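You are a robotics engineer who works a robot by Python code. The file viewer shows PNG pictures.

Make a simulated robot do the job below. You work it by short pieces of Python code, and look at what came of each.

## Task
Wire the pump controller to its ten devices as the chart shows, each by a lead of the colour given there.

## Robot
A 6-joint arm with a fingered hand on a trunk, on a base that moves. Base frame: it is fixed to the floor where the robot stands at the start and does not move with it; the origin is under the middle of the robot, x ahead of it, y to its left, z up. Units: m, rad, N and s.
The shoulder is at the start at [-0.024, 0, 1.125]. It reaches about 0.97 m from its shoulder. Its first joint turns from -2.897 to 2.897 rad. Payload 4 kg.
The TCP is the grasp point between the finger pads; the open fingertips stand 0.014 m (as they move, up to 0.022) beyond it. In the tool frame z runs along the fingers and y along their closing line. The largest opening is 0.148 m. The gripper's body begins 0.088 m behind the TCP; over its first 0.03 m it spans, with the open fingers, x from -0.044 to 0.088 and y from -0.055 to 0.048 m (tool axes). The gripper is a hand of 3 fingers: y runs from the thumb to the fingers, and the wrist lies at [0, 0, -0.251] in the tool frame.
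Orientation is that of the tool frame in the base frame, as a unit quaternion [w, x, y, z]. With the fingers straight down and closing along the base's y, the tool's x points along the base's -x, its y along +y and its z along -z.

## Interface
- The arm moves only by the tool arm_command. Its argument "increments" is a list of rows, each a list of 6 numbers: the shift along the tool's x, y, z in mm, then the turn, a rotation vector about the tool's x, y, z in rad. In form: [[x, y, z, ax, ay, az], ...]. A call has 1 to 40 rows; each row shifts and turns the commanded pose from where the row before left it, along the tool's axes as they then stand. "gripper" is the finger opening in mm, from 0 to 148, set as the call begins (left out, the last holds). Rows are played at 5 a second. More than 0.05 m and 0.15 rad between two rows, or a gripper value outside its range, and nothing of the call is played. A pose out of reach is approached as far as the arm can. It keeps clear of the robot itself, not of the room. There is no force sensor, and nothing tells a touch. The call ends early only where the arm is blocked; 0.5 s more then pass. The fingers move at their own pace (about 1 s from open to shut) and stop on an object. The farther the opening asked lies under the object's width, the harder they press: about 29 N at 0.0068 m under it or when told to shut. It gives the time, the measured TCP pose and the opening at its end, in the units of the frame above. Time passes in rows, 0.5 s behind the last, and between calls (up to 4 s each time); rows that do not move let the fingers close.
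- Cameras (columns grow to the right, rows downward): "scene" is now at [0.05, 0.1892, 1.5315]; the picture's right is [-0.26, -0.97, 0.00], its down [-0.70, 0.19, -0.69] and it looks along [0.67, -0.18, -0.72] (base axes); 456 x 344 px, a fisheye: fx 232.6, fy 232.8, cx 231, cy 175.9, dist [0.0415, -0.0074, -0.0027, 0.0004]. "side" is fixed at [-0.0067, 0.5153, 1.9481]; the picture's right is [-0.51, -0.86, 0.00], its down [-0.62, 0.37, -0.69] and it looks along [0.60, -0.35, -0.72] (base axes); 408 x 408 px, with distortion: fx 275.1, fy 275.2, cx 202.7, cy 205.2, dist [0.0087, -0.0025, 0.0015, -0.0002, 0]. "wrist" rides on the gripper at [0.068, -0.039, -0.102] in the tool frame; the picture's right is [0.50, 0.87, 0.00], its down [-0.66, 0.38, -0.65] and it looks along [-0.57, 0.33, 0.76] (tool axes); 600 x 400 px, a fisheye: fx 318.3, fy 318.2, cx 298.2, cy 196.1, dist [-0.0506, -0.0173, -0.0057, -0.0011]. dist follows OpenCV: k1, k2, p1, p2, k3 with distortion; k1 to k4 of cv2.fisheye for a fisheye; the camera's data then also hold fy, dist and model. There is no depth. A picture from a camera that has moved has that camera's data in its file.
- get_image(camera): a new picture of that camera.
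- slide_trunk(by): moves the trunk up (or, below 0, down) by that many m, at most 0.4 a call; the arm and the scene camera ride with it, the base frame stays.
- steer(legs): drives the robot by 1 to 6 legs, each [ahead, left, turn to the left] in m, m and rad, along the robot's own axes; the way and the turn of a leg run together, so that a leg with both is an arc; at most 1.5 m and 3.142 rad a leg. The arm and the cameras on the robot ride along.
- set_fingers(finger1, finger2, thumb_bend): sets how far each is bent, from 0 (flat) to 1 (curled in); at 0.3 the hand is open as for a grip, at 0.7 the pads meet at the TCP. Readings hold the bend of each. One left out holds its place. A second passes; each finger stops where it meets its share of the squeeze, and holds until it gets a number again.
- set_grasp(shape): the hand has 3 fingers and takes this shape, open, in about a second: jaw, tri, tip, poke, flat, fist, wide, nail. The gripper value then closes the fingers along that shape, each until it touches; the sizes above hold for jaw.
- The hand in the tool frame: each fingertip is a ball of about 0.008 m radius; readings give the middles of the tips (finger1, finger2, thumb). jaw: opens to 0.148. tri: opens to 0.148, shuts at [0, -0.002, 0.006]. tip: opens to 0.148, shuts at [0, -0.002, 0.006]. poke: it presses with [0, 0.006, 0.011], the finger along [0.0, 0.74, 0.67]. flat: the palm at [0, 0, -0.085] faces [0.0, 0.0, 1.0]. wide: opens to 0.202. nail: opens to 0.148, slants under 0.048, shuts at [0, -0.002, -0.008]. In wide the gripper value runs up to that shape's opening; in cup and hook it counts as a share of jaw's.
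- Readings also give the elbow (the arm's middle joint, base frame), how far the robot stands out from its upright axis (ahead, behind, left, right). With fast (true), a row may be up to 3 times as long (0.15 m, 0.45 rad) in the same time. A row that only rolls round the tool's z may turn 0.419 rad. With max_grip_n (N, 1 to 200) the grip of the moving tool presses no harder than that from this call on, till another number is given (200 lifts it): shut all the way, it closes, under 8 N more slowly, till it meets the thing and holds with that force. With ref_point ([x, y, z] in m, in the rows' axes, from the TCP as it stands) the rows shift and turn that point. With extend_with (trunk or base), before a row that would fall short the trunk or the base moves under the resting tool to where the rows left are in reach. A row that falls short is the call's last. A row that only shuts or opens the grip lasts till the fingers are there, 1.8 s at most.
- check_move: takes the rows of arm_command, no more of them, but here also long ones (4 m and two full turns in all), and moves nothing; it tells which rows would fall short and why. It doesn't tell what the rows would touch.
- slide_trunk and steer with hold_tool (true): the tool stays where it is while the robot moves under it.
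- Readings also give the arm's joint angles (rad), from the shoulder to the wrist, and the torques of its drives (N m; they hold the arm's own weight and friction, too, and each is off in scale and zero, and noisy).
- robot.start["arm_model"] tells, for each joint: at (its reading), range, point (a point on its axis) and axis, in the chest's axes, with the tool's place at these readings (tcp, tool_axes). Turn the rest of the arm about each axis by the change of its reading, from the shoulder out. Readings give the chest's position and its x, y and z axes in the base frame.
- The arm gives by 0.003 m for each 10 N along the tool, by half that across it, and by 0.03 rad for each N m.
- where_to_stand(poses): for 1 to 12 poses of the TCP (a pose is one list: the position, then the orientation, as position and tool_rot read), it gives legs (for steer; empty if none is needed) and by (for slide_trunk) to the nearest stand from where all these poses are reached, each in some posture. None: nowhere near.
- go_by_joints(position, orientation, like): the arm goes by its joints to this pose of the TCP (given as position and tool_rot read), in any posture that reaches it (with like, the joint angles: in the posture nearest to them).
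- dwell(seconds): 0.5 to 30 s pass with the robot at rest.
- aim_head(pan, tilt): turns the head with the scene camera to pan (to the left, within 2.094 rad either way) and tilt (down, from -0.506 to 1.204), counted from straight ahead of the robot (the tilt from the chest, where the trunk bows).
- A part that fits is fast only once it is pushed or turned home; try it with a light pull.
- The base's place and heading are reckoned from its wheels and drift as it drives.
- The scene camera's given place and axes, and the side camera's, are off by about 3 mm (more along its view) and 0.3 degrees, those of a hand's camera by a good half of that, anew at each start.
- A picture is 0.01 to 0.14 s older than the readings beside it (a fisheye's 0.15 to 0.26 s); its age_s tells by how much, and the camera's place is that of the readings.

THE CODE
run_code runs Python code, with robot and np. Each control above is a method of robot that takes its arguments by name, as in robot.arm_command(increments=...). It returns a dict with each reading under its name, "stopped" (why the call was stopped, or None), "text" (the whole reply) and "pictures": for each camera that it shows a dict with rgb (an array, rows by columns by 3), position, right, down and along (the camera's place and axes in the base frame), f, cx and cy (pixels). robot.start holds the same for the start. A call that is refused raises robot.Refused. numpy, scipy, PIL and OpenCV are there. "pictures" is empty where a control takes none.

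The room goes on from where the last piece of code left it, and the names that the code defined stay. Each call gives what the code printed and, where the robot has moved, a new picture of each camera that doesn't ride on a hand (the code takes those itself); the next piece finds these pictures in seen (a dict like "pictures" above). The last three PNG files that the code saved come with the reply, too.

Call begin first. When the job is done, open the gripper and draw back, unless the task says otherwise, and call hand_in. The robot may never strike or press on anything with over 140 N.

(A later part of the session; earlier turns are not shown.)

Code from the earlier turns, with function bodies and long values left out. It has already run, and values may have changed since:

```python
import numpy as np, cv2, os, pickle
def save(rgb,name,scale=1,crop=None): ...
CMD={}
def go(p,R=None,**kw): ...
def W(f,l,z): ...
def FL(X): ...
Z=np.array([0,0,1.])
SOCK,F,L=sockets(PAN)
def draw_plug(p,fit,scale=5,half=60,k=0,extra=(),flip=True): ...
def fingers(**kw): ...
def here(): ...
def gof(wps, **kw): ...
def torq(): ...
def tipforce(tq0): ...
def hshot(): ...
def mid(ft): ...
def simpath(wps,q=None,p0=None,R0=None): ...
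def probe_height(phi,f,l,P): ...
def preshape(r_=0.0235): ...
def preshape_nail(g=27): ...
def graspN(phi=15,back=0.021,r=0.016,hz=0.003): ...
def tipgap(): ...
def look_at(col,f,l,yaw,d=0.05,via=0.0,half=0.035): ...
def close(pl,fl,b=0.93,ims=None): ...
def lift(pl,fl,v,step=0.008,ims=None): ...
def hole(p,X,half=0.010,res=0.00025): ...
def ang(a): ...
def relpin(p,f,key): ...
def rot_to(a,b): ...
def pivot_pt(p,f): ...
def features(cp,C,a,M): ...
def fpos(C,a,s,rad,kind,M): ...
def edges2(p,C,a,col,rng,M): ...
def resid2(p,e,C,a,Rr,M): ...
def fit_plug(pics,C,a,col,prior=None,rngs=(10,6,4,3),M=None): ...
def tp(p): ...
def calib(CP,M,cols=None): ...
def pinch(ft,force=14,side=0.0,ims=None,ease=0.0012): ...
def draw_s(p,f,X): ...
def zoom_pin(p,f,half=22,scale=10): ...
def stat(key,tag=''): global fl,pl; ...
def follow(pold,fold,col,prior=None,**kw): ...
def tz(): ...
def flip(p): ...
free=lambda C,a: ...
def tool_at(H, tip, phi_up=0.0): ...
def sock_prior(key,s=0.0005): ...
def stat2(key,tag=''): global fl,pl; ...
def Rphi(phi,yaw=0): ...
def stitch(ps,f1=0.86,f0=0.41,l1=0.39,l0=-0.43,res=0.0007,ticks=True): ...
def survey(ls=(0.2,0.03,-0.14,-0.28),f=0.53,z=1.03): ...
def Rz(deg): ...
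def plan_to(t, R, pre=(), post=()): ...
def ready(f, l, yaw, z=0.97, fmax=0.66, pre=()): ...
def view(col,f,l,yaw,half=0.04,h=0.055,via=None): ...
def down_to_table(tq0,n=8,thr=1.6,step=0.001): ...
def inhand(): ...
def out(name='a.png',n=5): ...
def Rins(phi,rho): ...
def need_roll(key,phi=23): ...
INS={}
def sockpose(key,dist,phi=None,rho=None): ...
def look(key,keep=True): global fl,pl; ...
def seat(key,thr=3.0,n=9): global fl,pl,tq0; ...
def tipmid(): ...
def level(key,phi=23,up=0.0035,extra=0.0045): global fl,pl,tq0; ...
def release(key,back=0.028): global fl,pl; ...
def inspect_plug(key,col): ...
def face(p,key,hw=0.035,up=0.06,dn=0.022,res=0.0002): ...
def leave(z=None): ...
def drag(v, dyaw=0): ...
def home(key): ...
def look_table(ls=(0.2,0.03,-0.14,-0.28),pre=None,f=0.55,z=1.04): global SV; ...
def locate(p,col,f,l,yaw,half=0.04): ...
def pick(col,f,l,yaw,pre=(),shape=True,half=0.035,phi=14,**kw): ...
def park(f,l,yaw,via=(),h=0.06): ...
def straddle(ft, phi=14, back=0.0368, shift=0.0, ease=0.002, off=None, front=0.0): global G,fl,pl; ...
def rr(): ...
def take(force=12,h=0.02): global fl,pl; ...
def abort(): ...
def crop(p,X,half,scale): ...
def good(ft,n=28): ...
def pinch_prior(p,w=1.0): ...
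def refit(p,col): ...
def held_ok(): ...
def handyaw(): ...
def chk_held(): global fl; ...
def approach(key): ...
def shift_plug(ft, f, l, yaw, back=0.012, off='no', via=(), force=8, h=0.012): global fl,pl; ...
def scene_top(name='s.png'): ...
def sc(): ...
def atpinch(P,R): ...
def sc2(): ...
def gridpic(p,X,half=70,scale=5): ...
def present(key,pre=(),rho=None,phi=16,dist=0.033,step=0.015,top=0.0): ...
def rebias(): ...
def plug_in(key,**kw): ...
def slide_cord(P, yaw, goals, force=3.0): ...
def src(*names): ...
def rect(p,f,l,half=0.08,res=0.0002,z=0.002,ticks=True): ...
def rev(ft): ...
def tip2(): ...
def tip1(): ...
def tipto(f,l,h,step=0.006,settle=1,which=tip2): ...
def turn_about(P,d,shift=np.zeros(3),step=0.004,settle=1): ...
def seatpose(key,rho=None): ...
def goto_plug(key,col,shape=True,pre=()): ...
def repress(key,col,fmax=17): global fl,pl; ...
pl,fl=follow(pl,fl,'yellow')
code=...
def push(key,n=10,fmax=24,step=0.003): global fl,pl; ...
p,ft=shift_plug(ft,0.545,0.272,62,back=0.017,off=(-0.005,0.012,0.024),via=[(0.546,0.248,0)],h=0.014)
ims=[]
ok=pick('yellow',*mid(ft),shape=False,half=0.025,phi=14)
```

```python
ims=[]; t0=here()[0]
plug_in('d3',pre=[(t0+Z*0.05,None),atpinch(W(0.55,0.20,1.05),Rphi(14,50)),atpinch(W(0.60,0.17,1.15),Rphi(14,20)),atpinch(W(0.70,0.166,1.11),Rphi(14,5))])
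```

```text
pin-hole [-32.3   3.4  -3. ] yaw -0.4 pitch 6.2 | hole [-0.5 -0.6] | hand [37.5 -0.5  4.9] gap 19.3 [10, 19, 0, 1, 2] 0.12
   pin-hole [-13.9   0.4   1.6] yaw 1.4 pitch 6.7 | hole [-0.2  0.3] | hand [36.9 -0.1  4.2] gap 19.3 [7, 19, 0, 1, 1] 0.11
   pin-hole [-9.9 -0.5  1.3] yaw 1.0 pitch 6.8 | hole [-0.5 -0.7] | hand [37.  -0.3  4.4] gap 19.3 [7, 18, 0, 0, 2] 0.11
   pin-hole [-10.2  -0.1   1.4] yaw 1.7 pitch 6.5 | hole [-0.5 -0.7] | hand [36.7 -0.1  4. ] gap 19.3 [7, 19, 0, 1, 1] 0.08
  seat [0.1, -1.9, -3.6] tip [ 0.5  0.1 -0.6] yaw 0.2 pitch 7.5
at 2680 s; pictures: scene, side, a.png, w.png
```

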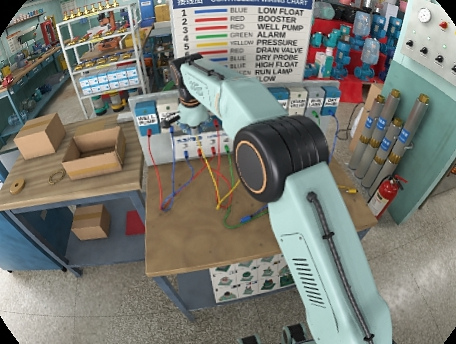

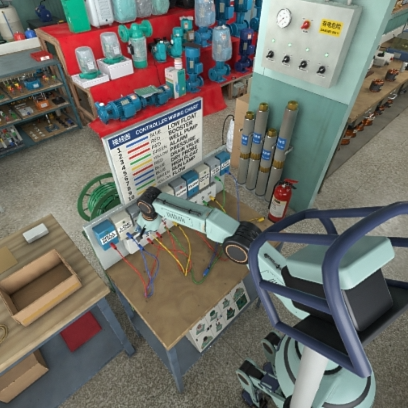

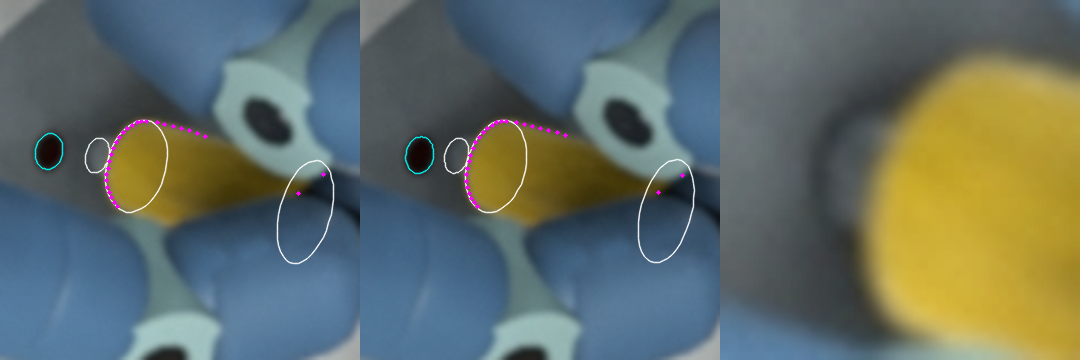

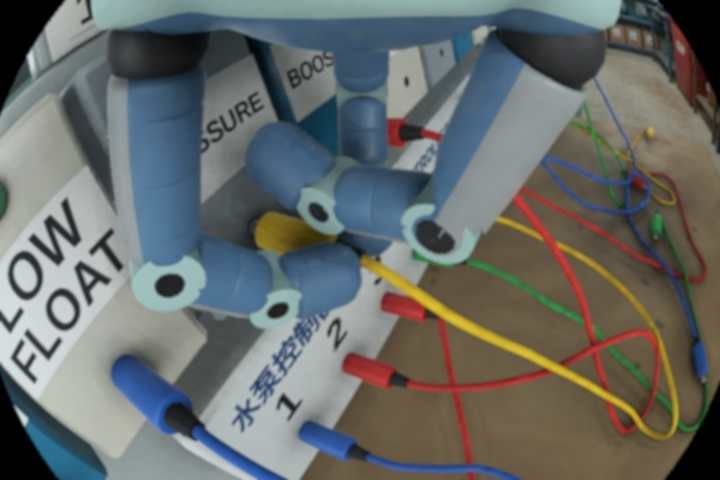

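```python
ims=[]; p=home('d3'); out()
if p is not pl: look_table(ls=(0.12,-0.03,-0.18,-0.3))
```

```text
level F [-7.7 -0.5  0.7] gap 19.9 tips [-41.8   0.    3.2] front [-6.6  0.6 -0.1] yaw -2.3 pitch -2.2 back 35.2 off [-2.   1.9] [7, 12, 0, 2, 2]
   push F -5.9 0.2 -0.7 tips [-40.5   1.    3. ] front -2.8 yaw -0.6 pitch 0.7 gap 19.4 26
   push F -8.5 0.5 -0.5 tips [-39.9  -0.8   2.4] front -3.4 yaw -2.4 pitch -1.1 gap 18.6 24
   push F -7.9 0.1 0.5 tips [-37.   -0.9   1.3] front -3.1 yaw -2.7 pitch -2.5 gap 18.6 25
   push F -11.5 0.1 0.5 tips [-34.5  -0.9   2.6] front 0.6 yaw -3.3 pitch -3.2 gap 19.0 22
   push F -13.6 0.1 1.0 tips [-35.   -0.6   2.5] front 1.0 yaw -2.4 pitch -1.7 gap 17.9 23
  pull [(-1.1, -43.5), (-0.3, -44.4), (-2.5, -46.9)] front 0.1 yaw -3.3 pitch -2.7 [18, 11, 3, 1, 2]
  seated d3 front -0.1 yaw 0.9 pitch -0.7 [30, 15, 7, 14, 9] 0.16
at 2704 s; pictures: scene, side, a.png, top.png
```

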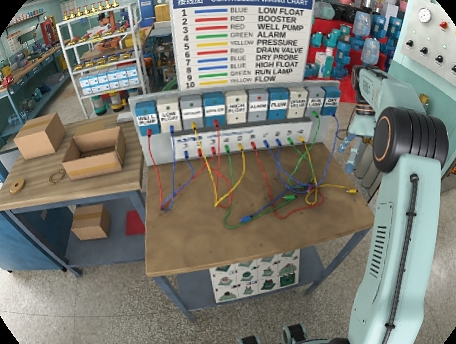

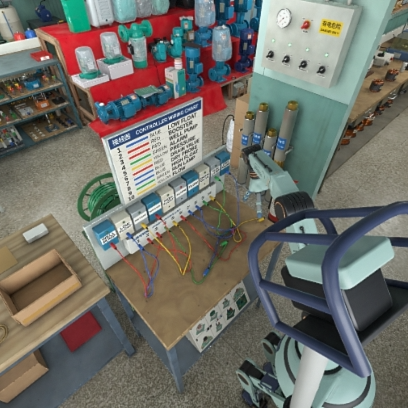

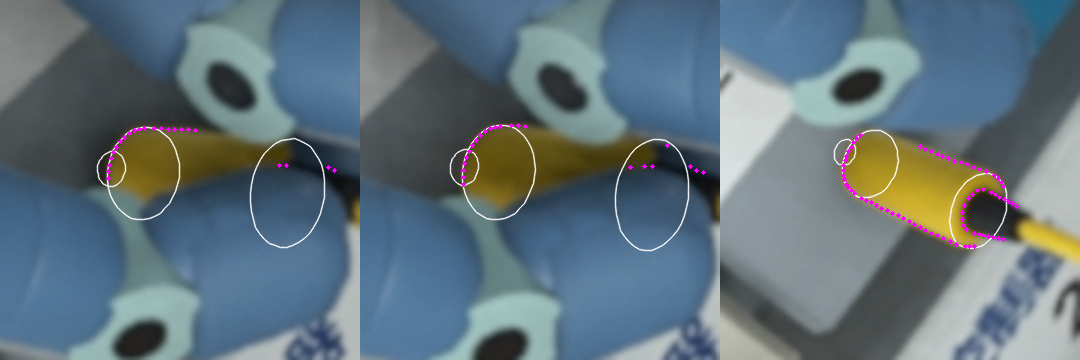

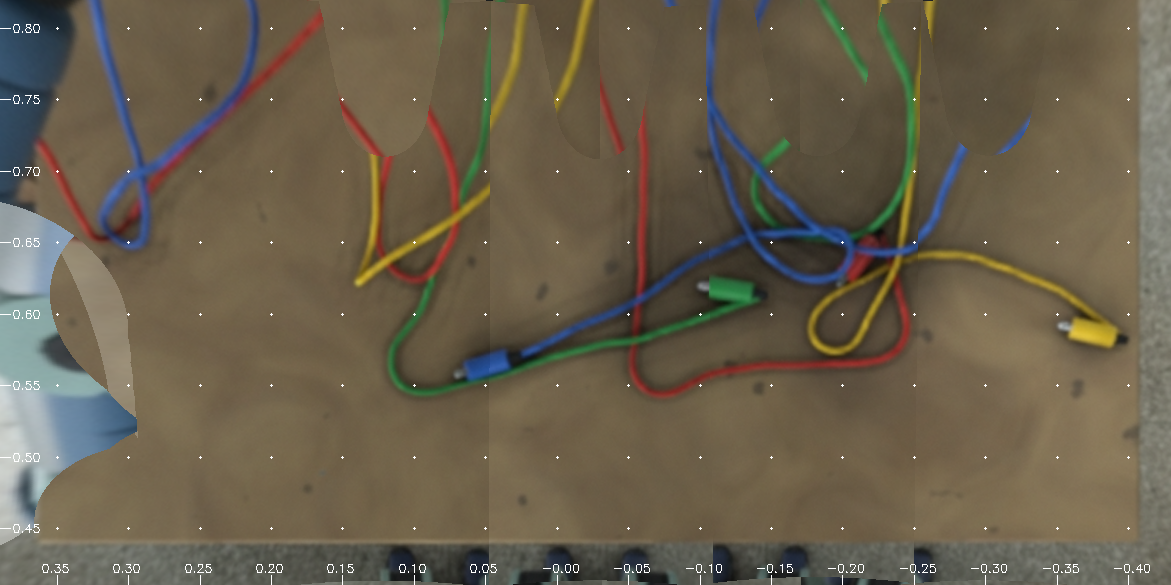

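```python
ims=[]
gof(plan_to(W(0.60,-0.122,0.97),Rphi(12,85))); preshape_nail(27)
p,ft=view('green',0.617,-0.122,85,0.02); save(rect(p,0.61,-0.13,z=0.005),'r.png'); save(flip(p),'w.png',1.3)
```

```text
([(21.7, -7.7), (22.0, -7.3), (-25.6, -36.6)], [0.68, 0.68, 0.99])
  plug mid [ 0.6173 -0.1209  0.855 ] yaw 80.8 pitch -1.0 n 70 [28, 20, 8, 6, 8] med 0.11 []
at 2715 s; pictures: scene, side, r.png, w.png
```

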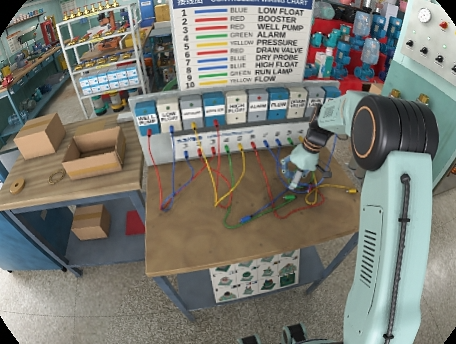

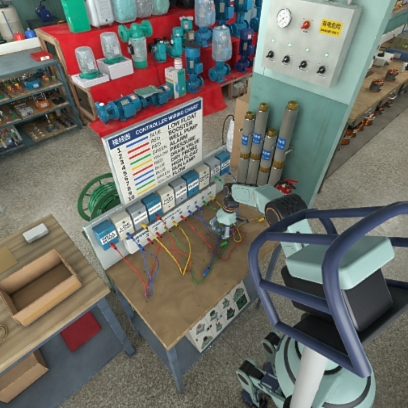

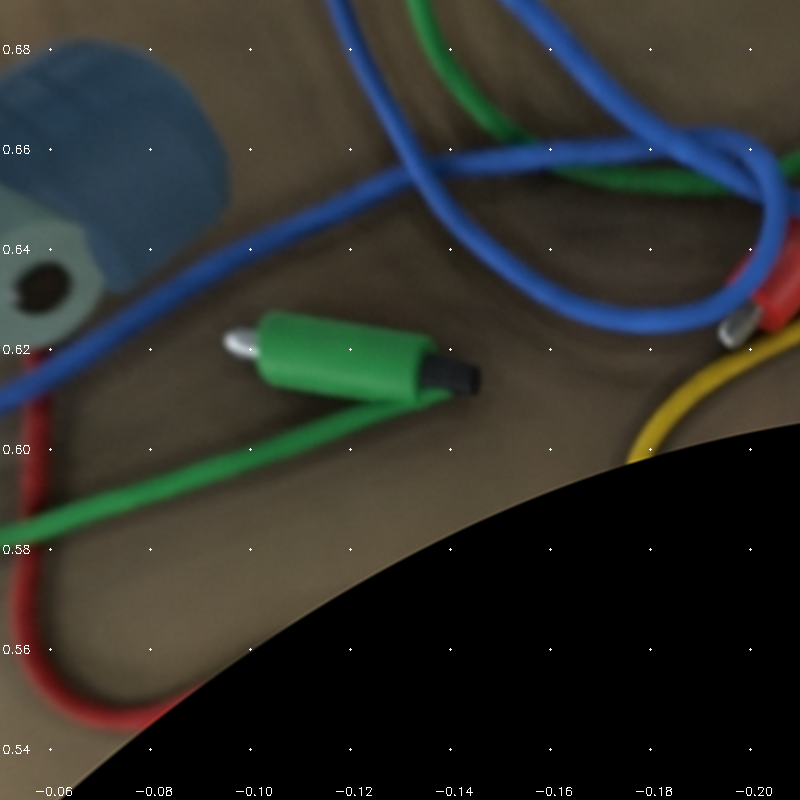

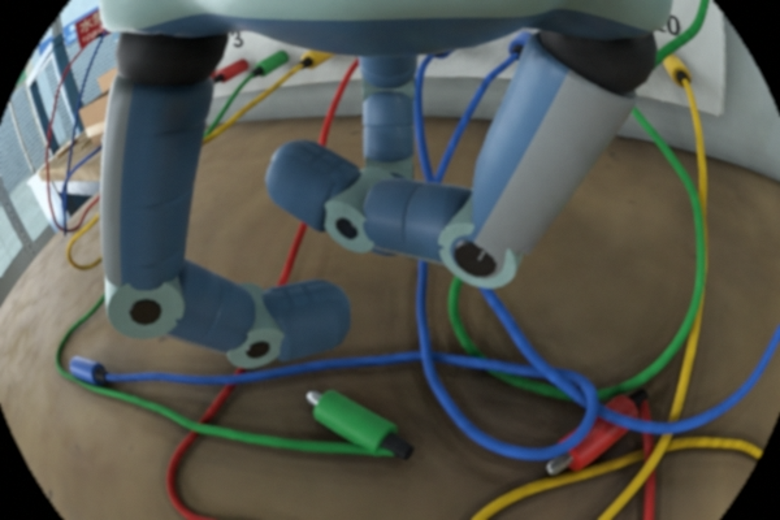

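```python
ims=[]
p,ft=shift_plug(ft,0.497,-0.165,-92,back=0.016,off=(-0.005,0.012,0.024),via=[(0.57,-0.125,65),(0.53,-0.135,10),(0.515,-0.155,-45)],h=0.018)
out()
if p is not None: save(flip(p),'w.png',1.3)
```

```text
plug mid [ 0.6172 -0.121   0.855 ] yaw 80.5 pitch -0.4 n 52 [26, 10, 8, 2, 6] med 0.15 []
  down [12.4 10.5] 2.6 [14.  12.3] hand [12.1  0.   5.6] [13, 11, 8, 6, 7]
  body [(15.6, -8.8), (15.6, -8.1)] gap 28.6 [13.7 13. ]
  carried gap 25.5
  plug mid [ 0.5025 -0.1684  0.8549] yaw -119.1 pitch -0.6 n 81 [36, 20, 8, 8, 9] med 0.14 []
at 2739 s; pictures: scene, side, a.png, w.png
```

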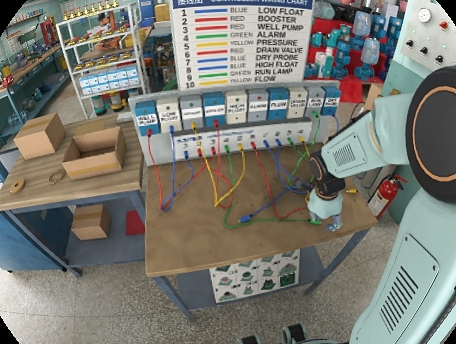

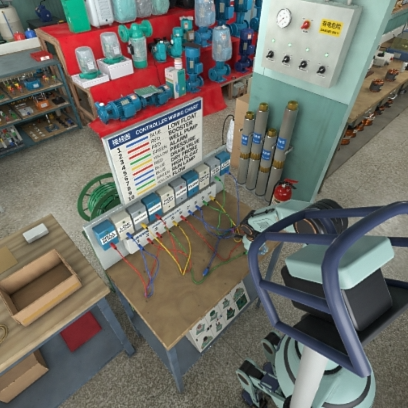

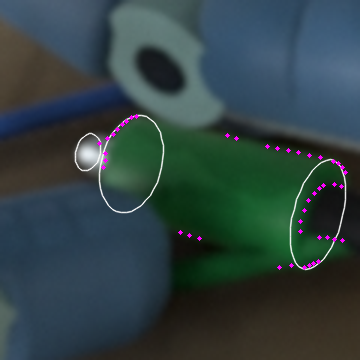

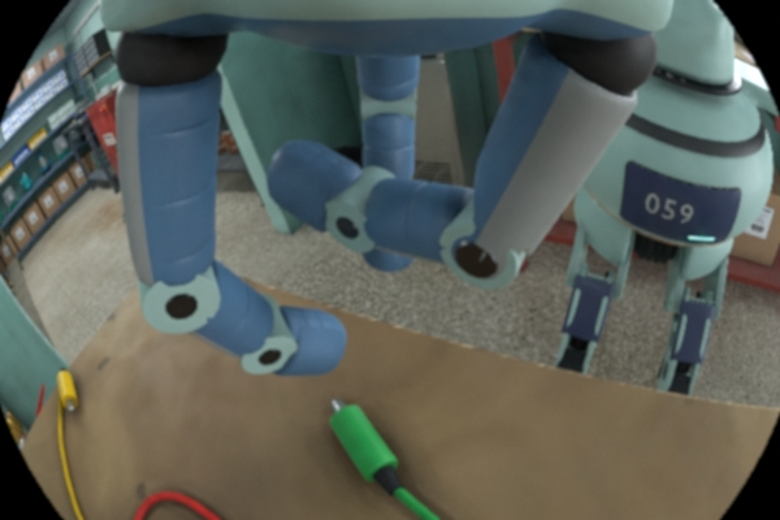

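```python
ims=[]
ready(0.564,0.048,105,pre=[(here()[0]+Z*0.04,None),(W(0.53,-0.1,0.98),Rphi(8,-20)),(W(0.54,-0.02,0.98),Rphi(8,50))])
p,ft=view('blue',0.564,0.048,105,0.025); save(rect(p,0.57,0.03,z=0.004),'r.png'); save(flip(p),'w.png',1.3)
```

```text
([(20.1, -8.6), (20.1, -7.9), (-25.3, -37.3)], [0.69, 0.69, 0.99])
  plug mid [0.5674 0.0513 0.8551] yaw 106.4 pitch -0.5 n 82 [36, 20, 8, 9, 9] med 0.19 []
at 2755 s; pictures: scene, side, r.png, w.png
```

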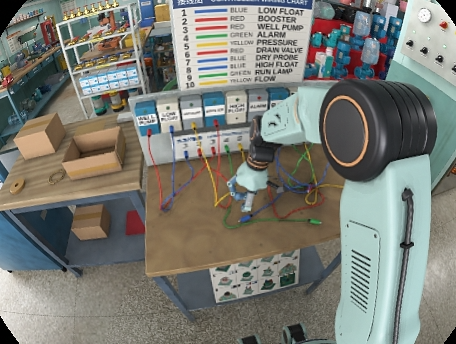

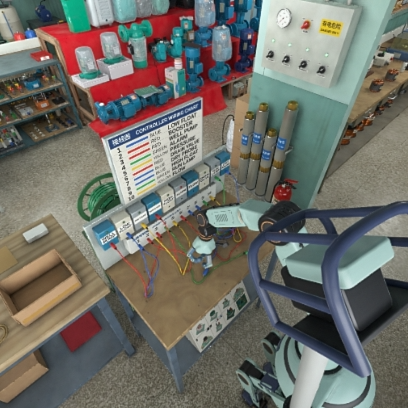

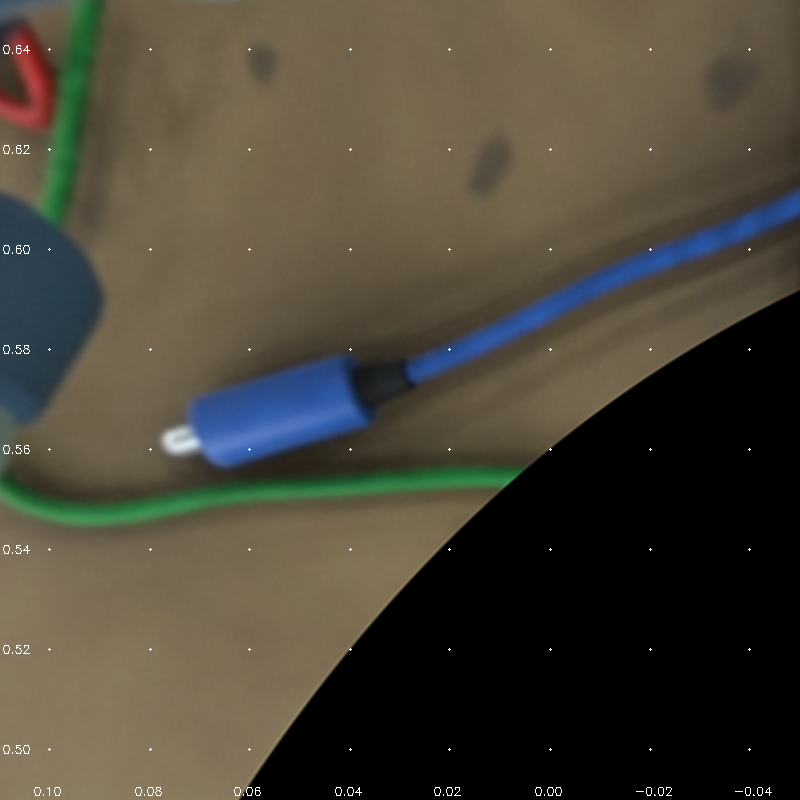

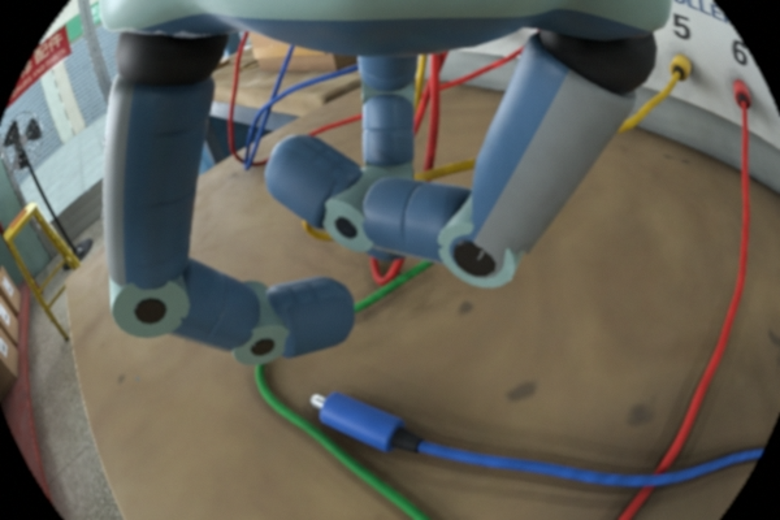

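```python
gof(plan_to(W(0.545,0.02,0.93),Rphi(12,0)))
slide_cord((0.5545,0.018),0,[(0.522,0.018)])
fingers(finger1=0.6,finger2=0.6)
ready(0.564,0.048,105,pre=[(here()[0]+Z*0.03,None)])
p,ft=view('blue',0.567,0.051,106,0.025); save(rect(p,0.57,0.03,z=0.004),'r.png'); save(flip(p),'w.png',1.3)
```

```text
tips [(12.6, -8.5), (2.8, -14.4)] gap 15.1
  pressed [14.7 21.8] [0.3 0.7 3.4]
  slid [13.3 22.2] [-1.1 -0.5  2.6]
([(19.2, -7.8), (19.1, -8.0), (-27.0, -39.9)], [0.69, 0.69, 1.0])
  plug mid [0.5701 0.0506 0.8549] yaw 107.7 pitch -0.7 n 83 [36, 20, 10, 8, 9] med 0.12 []
at 2785 s; pictures: scene, side, r.png, w.png
```

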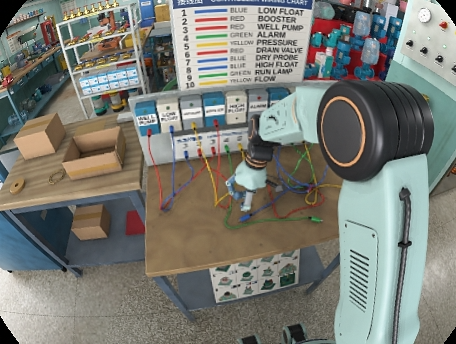

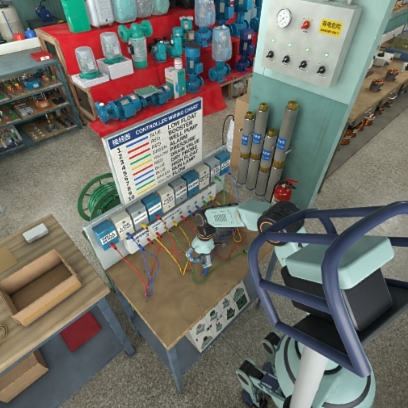

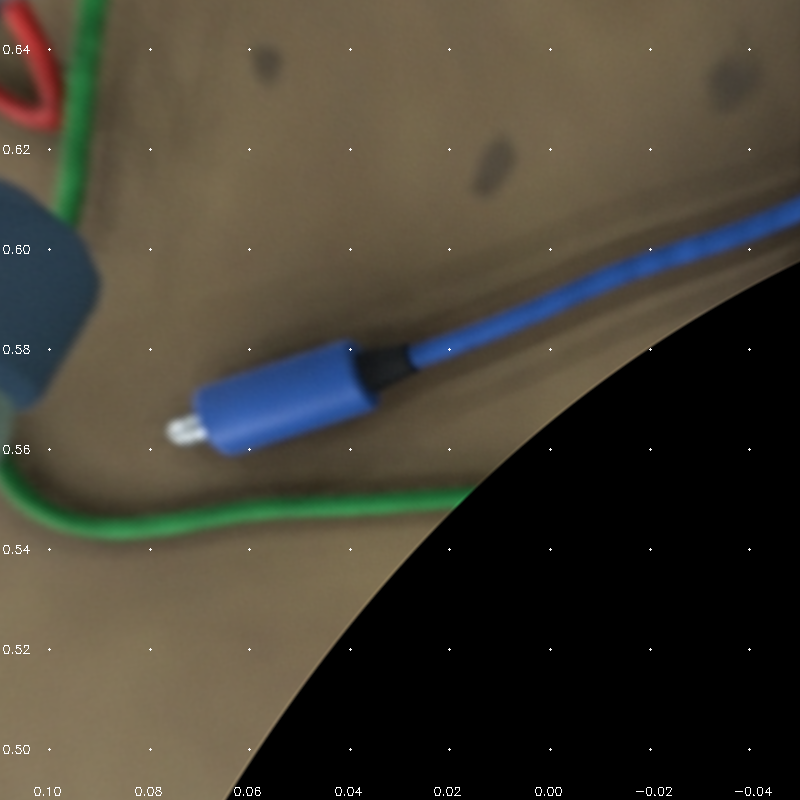

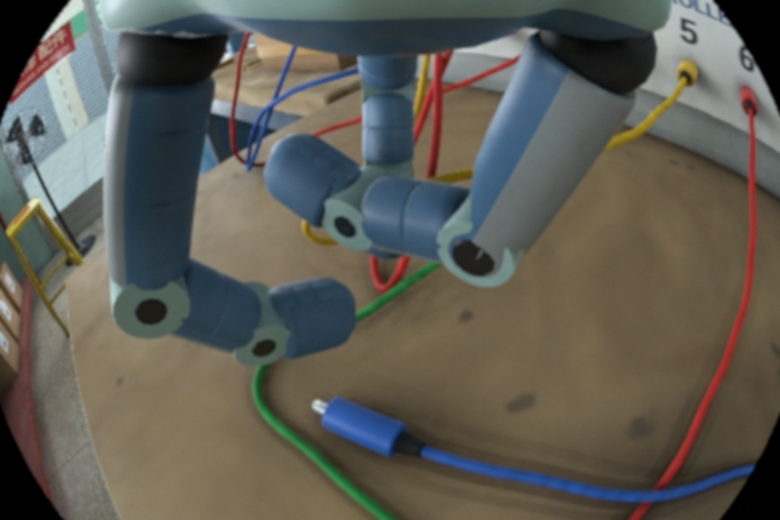

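```python
ims=[]
h=straddle(ft,phi=14,off=(-0.007,0.012,0.022))
ok=take() if h<12.2 else False
print(h,ok,handyaw()); out(); save(flip(pl),'w.png',1.2)
```

```text
plug mid [0.5699 0.0508 0.8552] yaw 106.3 pitch -1.3 n 51 [19, 12, 6, 5, 9] med 0.29 []
  down [ 9.4 10. ] 1.7 [11.4 10.7] hand [33.1  0.8  4. ] [19, 20, 0, 5, 7]
  light [(12.0, -11.8), (11.5, -12.1)] gap 20.6 [13.1 13.1] [9.4 9.6]
  tight [(10.1, -9.9), (10.0, -9.9)] gap 18.0 [9.8 9.7]
  up gap 19.4 yaw 108.3 pitch 10.4 [0.5645 0.0645 0.8782] hand [38.  -0.4  4.2] [14, 18, 0, 1, 2] 0.51
9.7 True -1.8237087119661368
at 2804 s; pictures: scene, side, a.png, w.png
```

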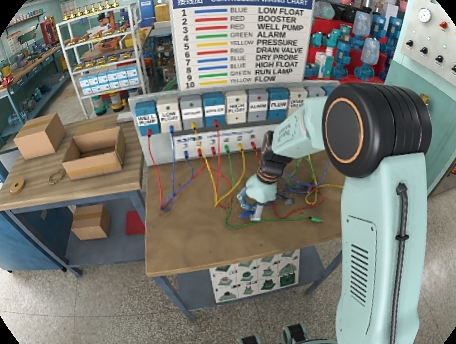

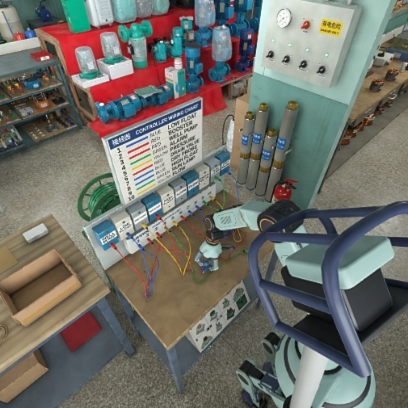

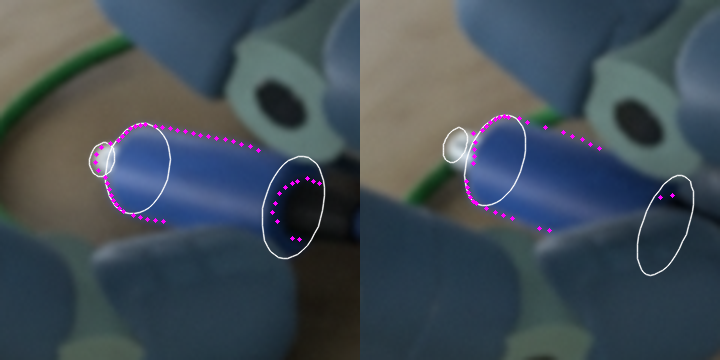

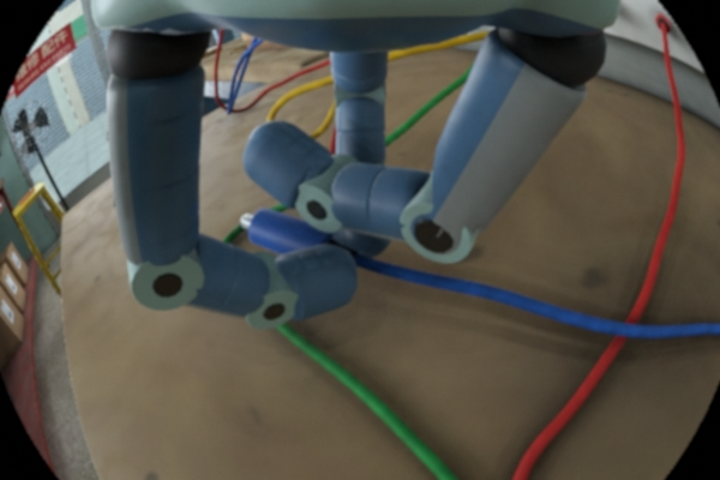

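```python
ims=[]; t0=here()[0]
plug_in('d5',pre=[(t0+Z*0.05,None),atpinch(W(0.58,0.01,1.0),Rphi(14,70)),atpinch(W(0.66,0.012,1.07),Rphi(14,20))])
```

```text
pin-hole [-32.7   2.6   3.4] yaw 4.8 pitch 13.5 | hole None | hand [37.2 -0.3  3.2] gap 19.4 [12, 19, 0, 0, 2] 0.17
   pin-hole [-14.1   0.1  -0.5] yaw -0.4 pitch 13.5 | hole [-0.4 -0.5] | hand [37.4 -0.3  3.4] gap 19.4 [12, 20, 0, 0, 2] 0.20
   pin-hole [-9.8  0.8  0. ] yaw 0.1 pitch 13.6 | hole [-1.   0.4] | hand [37.3 -0.2  3.3] gap 19.4 [11, 20, 0, 0, 2] 0.17
   pin-hole [-9.8  0.8 -0. ] yaw -0.0 pitch 13.6 | hole [-1.   0.4] | hand [37.4 -0.2  3.3] gap 19.4 [11, 20, 0, 0, 2] 0.18
  seat [-0.3, -1.7, -2.7, -3.7] tip [ 0.6  0.3 -0.5] yaw 2.9 pitch 14.1
at 2816 s; pictures: scene, side, a.png, w.png
```

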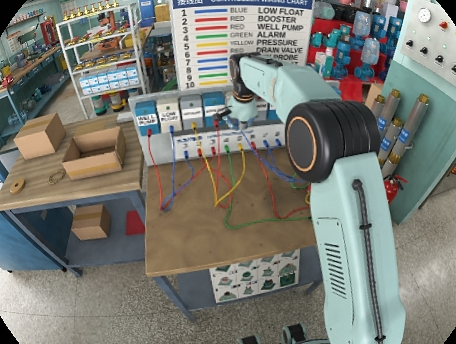

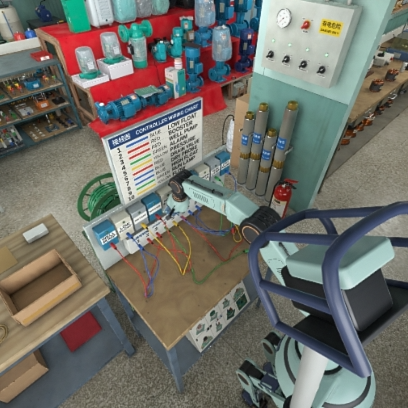

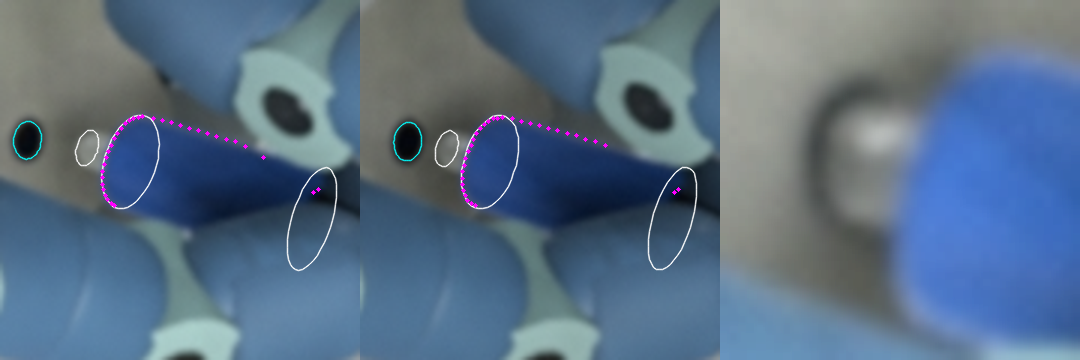

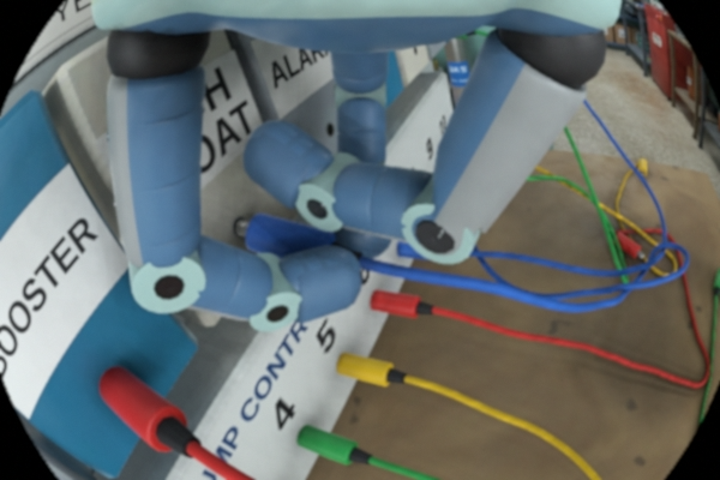

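```python
ims=[]; p=home('d5'); out()
if p is not pl: look_table(ls=(0.08,-0.07,-0.2,-0.3))
```

```text
level F [-9.4 -0.5  1.3] gap 18.8 tips [-42.   -0.9   1.8] front [-6.9  0.5 -0.3] yaw -2.0 pitch 0.0 back 35.1 off [-2.7  2.1] [9, 13, 0, 2, 0]
   push F -5.1 -0.3 -0.7 tips [-40.9  -0.3   0.9] front -5.5 yaw -1.7 pitch 0.0 gap 20.0 25
   push F -7.8 0.1 -0.6 tips [-39.3  -1.3   2.3] front -5.1 yaw -1.6 pitch -0.5 gap 17.6 25
   push F -7.5 -0.1 0.1 tips [-37.4   0.6   2.1] front -1.8 yaw -1.9 pitch -0.8 gap 19.0 23
   push F -7.0 0.3 -0.9 tips [-35.4  -0.3   2.7] front -0.0 yaw -3.1 pitch -1.6 gap 19.0 26
   push F -11.0 -0.7 -1.0 tips [-34.3  -0.9   3.1] front 0.7 yaw -2.5 pitch -1.9 gap 20.2 25
   push F -15.6 -0.5 -0.5 tips [-33.9  -1.    3.2] front 0.6 yaw -3.2 pitch -3.6 gap 19.4 32
  pull [(1.4, -43.9), (0.1, -44.2), (2.4, -46.5)] front -3.9 yaw -8.6 pitch -7.4 [18, 11, 4, 0, 0]
  seated d5 front -0.7 yaw -1.5 pitch -0.5 [36, 20, 6, 14, 9] 0.23
at 2843 s; pictures: scene, side, a.png, top.png
```

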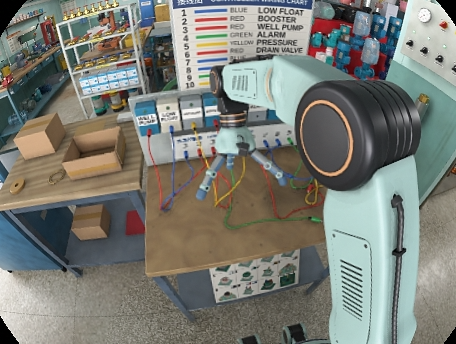

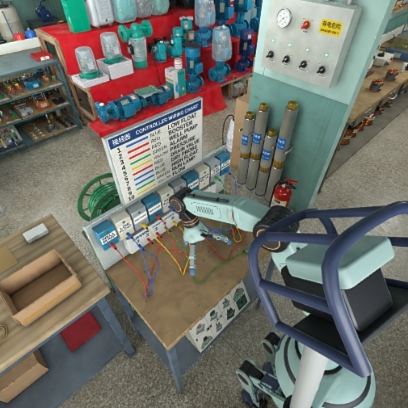

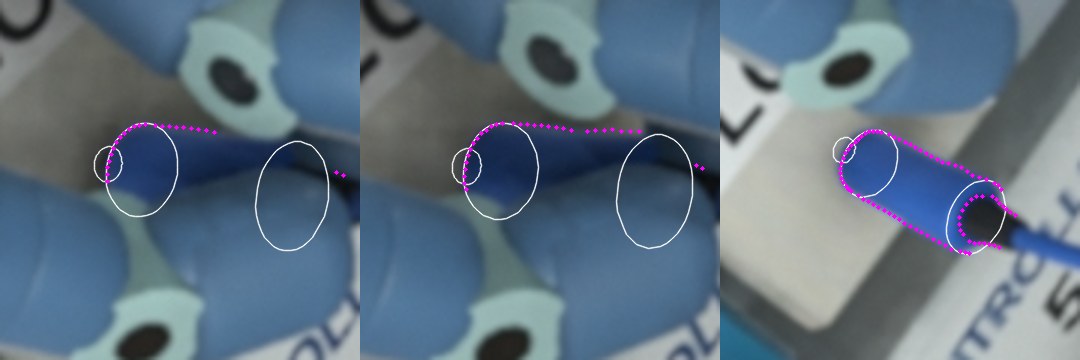

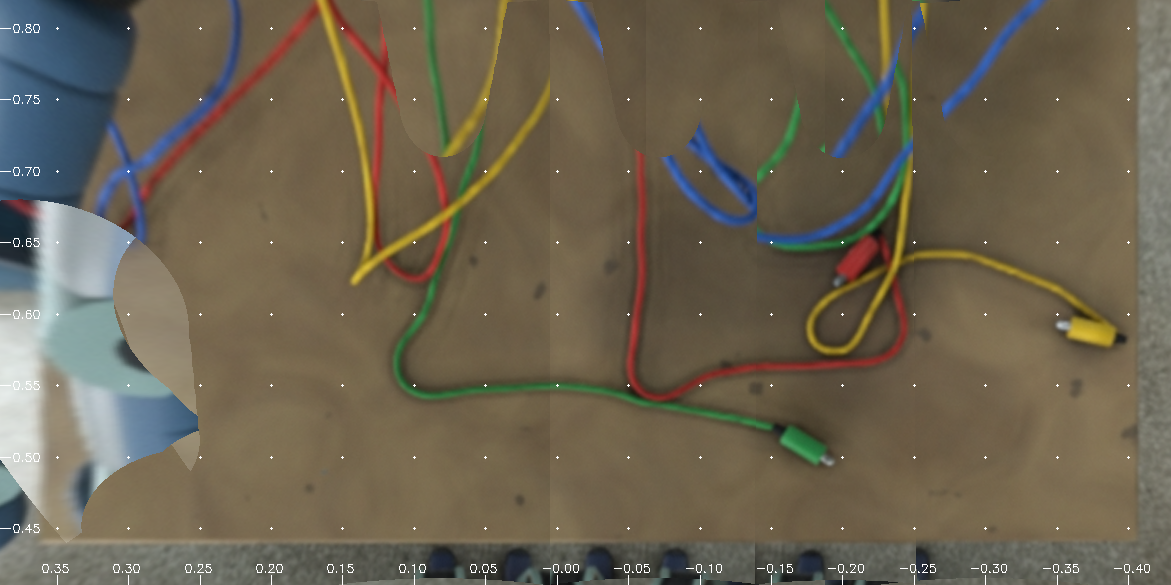

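```python
ims=[]
ok=pick('green',0.509,-0.173,-122,pre=[(W(0.53,-0.05,1.0),Rphi(6,-20)),(W(0.52,-0.12,0.98),Rphi(8,-80))],shape=True,half=0.025,phi=14); print(ok, handyaw())
out(); save(flip(pl),'w.png',1.2)
```

```text
([(19.2, -7.8), (19.6, -9.1), (-27.6, -38.7)], [0.69, 0.69, 1.0])
  plug mid [ 0.5088 -0.1739  0.8547] yaw -121.3 pitch 0.4 n 82 [36, 20, 10, 7, 9] med 0.07 []
  plug mid [ 0.5094 -0.1741  0.8551] yaw -122.1 pitch 0.2 n 50 [19, 20, 0, 4, 7] med 0.23 []
  down [ 9.4 10.5] 1.9 [10.2 11.5] hand [32.5  0.4  3.3] [14, 20, 4, 2, 8]
  light [(12.3, -13.3), (11.5, -13.0)] gap 21.6 [14.1 14.8] [9.9 9.6]
  tight [(10.1, -10.8), (9.9, -10.5)] gap 19.2 [8.6 8.7]
  up gap 18.7 yaw -117.8 pitch 2.1 [ 0.5048 -0.1883  0.8741] hand [37.8 -0.2  2. ] [11, 18, 0, 0, 1] 0.17
True -4.391900698749444
at 2878 s; pictures: scene, side, a.png, w.png
```

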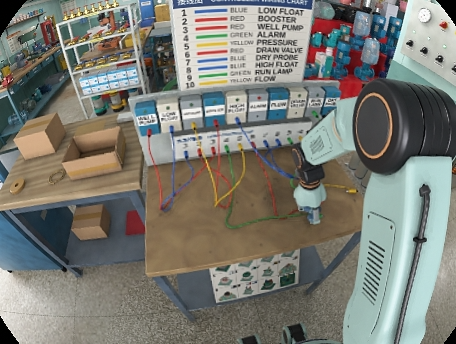

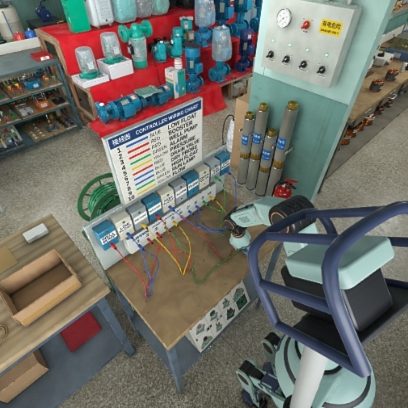

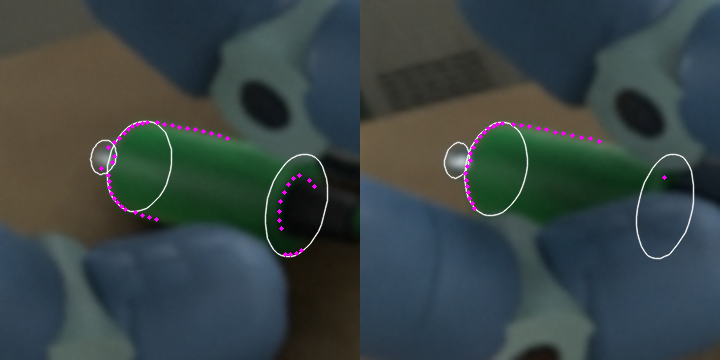

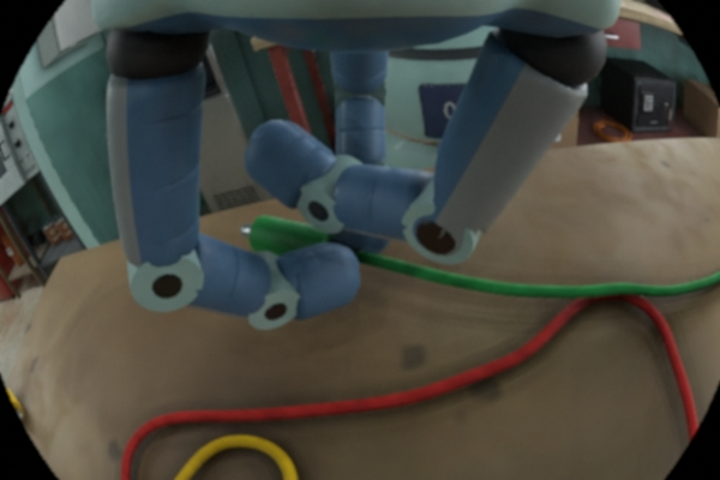

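```python
ims=[]; t0=here()[0]
plug_in('d6',pre=[(t0+Z*0.05+L*0.02,None),atpinch(W(0.55,-0.08,1.0),Rphi(14,-70)),atpinch(W(0.65,-0.056,1.07),Rphi(14,-15))])
```

```text
pin-hole [-34.   -1.3   2.2] yaw -1.4 pitch 8.8 | hole None | hand [38.  -0.1  3.4] gap 18.1 [2, 9, 0, 1, 0] 0.28
Traceback (most recent call last):
  File "code237", line 2, in <module>
    plug_in('d6',pre=[(t0+Z*0.05+L*0.02,None),atpinch(W(0.55,-0.08,1.0),Rphi(14,-70)),atpinch(W(0.65,-0.056,1.07),Rphi(14,-15))])
    ~~~~~~~^^^^^^^^^^^^^^^^^^^^^^^^^^^^^^^^^^^^^^^^^^^^^^^^^^^^^^^^^^^^^^^^^^^^^^^^^^^^^^^^^^^^^^^^^^^^^^^^^^^^^^^^^^^^^^^^^^^^^^
ZeroDivisionError: integer modulo by zero
at 2885 s; pictures: scene, side
```

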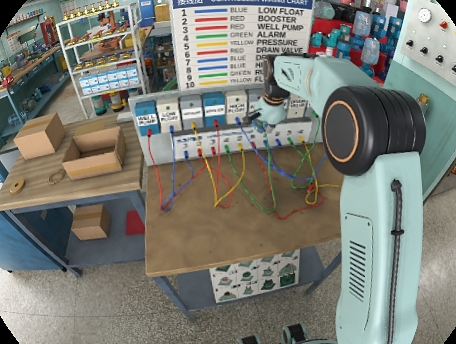

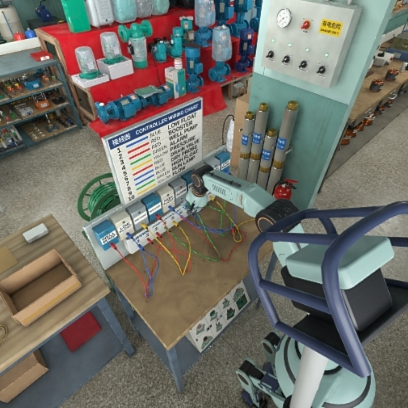

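```python
pl=hshot(); fl=refit(pl,'green'); print((np.array(inhand())*1000).round(1),handyaw(),tipgap(),fl['kinds'],fl['med']); save(flip(pl),'w.png',1.3); save(draw_plug(pl,fl,4),'a.png')
```

```text
[36.9  0.3  2.2] -5.659714065724299 0.018116842992088877 [1, 7, 0, 1, 1] 0.16375349241895776
at 2885 s; pictures: w.png, a.png
```

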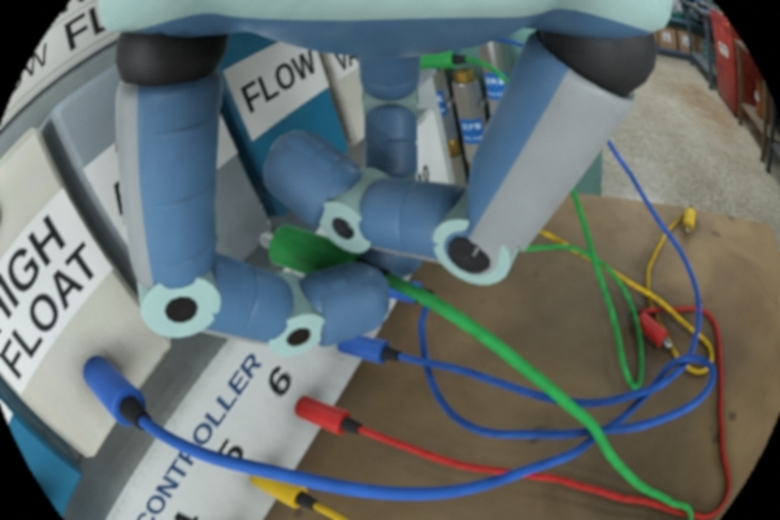

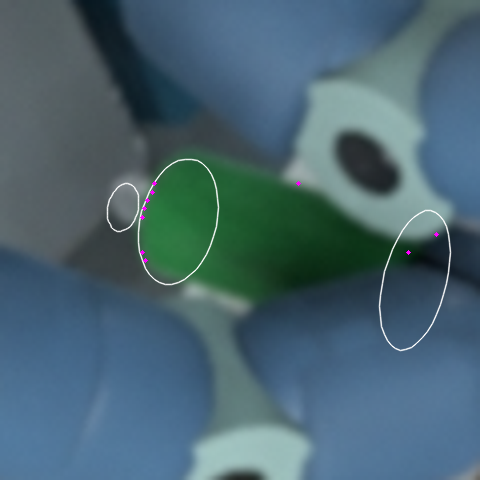

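```python
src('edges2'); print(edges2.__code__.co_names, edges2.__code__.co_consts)
f=flip(pl); print([f[y,x].tolist() for x,y in ((225,185),(215,170),(205,200),(235,170))])
```

```text
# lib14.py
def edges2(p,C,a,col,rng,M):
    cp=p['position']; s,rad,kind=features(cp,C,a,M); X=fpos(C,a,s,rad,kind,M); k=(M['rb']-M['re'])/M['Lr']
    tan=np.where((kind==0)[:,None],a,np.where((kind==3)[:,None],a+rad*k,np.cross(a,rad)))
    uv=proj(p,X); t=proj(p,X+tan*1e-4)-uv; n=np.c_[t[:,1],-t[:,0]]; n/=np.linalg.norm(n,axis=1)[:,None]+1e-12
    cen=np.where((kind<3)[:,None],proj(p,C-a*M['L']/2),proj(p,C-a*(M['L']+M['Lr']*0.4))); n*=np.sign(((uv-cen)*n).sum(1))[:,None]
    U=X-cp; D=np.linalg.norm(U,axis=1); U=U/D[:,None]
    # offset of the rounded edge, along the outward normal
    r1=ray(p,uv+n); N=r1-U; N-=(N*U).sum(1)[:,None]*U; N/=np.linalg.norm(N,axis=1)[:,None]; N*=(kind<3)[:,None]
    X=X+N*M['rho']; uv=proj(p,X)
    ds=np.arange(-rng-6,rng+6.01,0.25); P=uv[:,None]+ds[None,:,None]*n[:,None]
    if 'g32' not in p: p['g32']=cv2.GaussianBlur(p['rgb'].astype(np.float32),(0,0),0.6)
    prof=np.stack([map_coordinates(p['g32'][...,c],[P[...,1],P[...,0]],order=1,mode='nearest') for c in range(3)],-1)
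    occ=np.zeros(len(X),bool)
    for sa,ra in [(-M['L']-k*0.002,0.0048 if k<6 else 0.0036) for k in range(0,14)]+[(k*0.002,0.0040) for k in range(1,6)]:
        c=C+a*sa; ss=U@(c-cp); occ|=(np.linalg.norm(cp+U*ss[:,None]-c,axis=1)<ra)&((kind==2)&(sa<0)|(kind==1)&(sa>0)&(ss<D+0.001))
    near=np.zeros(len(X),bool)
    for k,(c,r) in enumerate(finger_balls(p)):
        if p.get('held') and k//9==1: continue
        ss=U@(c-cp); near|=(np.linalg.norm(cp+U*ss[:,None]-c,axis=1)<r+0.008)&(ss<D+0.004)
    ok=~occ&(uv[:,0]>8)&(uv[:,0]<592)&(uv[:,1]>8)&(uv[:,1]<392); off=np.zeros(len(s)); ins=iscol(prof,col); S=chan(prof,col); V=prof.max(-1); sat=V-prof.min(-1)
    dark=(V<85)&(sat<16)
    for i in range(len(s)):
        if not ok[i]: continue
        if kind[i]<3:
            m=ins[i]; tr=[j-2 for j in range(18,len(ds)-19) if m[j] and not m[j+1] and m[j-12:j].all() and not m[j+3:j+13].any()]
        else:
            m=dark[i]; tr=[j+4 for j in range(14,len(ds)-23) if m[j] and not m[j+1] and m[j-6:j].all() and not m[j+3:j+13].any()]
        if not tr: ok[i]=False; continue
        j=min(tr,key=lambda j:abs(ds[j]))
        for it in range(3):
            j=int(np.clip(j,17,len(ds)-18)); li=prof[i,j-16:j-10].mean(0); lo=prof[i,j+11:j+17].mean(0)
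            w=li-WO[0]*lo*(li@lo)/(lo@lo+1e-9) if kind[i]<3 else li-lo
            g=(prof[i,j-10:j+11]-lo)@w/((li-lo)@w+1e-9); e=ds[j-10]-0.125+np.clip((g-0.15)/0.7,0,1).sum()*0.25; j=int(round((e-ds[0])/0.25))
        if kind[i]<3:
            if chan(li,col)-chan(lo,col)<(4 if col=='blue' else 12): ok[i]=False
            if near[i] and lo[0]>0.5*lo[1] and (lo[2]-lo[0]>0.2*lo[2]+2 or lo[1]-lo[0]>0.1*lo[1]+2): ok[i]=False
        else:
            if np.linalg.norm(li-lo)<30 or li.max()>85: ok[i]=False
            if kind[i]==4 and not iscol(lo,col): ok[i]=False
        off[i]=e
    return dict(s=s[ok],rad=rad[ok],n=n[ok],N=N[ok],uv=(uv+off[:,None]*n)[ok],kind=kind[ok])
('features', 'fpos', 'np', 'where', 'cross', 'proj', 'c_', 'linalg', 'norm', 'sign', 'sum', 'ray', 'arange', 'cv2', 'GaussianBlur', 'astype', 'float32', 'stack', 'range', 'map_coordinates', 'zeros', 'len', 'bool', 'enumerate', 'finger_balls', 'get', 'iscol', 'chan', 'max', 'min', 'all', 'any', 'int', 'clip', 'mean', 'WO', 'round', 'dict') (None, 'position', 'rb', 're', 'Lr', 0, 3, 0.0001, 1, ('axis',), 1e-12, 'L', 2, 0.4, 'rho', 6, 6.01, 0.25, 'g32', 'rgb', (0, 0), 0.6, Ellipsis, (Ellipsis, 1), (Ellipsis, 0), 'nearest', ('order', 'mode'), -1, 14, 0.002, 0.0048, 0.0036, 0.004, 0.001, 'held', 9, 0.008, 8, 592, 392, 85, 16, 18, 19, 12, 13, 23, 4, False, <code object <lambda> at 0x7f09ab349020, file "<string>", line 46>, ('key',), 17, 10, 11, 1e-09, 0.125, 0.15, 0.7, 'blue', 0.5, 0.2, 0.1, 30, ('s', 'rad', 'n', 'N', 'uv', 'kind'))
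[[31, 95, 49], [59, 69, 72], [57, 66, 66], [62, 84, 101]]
at 2885 s; pictures: none, as the robot has not moved
```

```python
ims=[]
go(CMD['p']+F*0.016-Z*0.002,step=0.006,settle=3); pl=hshot(); fl=refit(pl,'green'); print((np.array(inhand())*1000).round(1),handyaw(),fl['kinds'],fl['med'])
ims.append(draw_plug(pl,fl,3))
try: rebias(); approach('d6'); seat('d6')
finally: out(); save(flip(pl),'w.png',1.2)
```

```text
[36.8  0.3  2.2] -5.274470329712792 [0, 16, 0, 1, 1] 0.20033245759723023
   pin-hole [-19.7  -1.3   0.9] yaw -0.6 pitch 8.7 | hole [-0.7 -0.7] | hand [37.5  0.2  2.4] gap 18.1 [0, 19, 0, 1, 1] 0.44
   pin-hole [-14.4   2.5   1.5] yaw 2.3 pitch 8.8 | hole [-0.2  0.6] | hand [36.2  0.5  1.3] gap 18.1 [4, 18, 0, 1, 1] 0.18
   pin-hole [-8.7 -0.9 -0.3] yaw 2.4 pitch 8.7 | hole [-0.2  0.9] | hand [36.2  0.6  1.2] gap 18.1 [3, 18, 0, 1, 1] 0.21
   pin-hole [-8.6 -1.  -0.4] yaw 2.4 pitch 8.5 | hole [-0.2  0.9] | hand [36.2  0.6  1.2] gap 18.1 [4, 17, 0, 1, 1] 0.15
  seat [-1.0, -2.9, -4.0] tip [ 1.6 -1.1 -1.3] yaw 1.5 pitch 8.9
at 2891 s; pictures: scene, side, a.png, w.png
```

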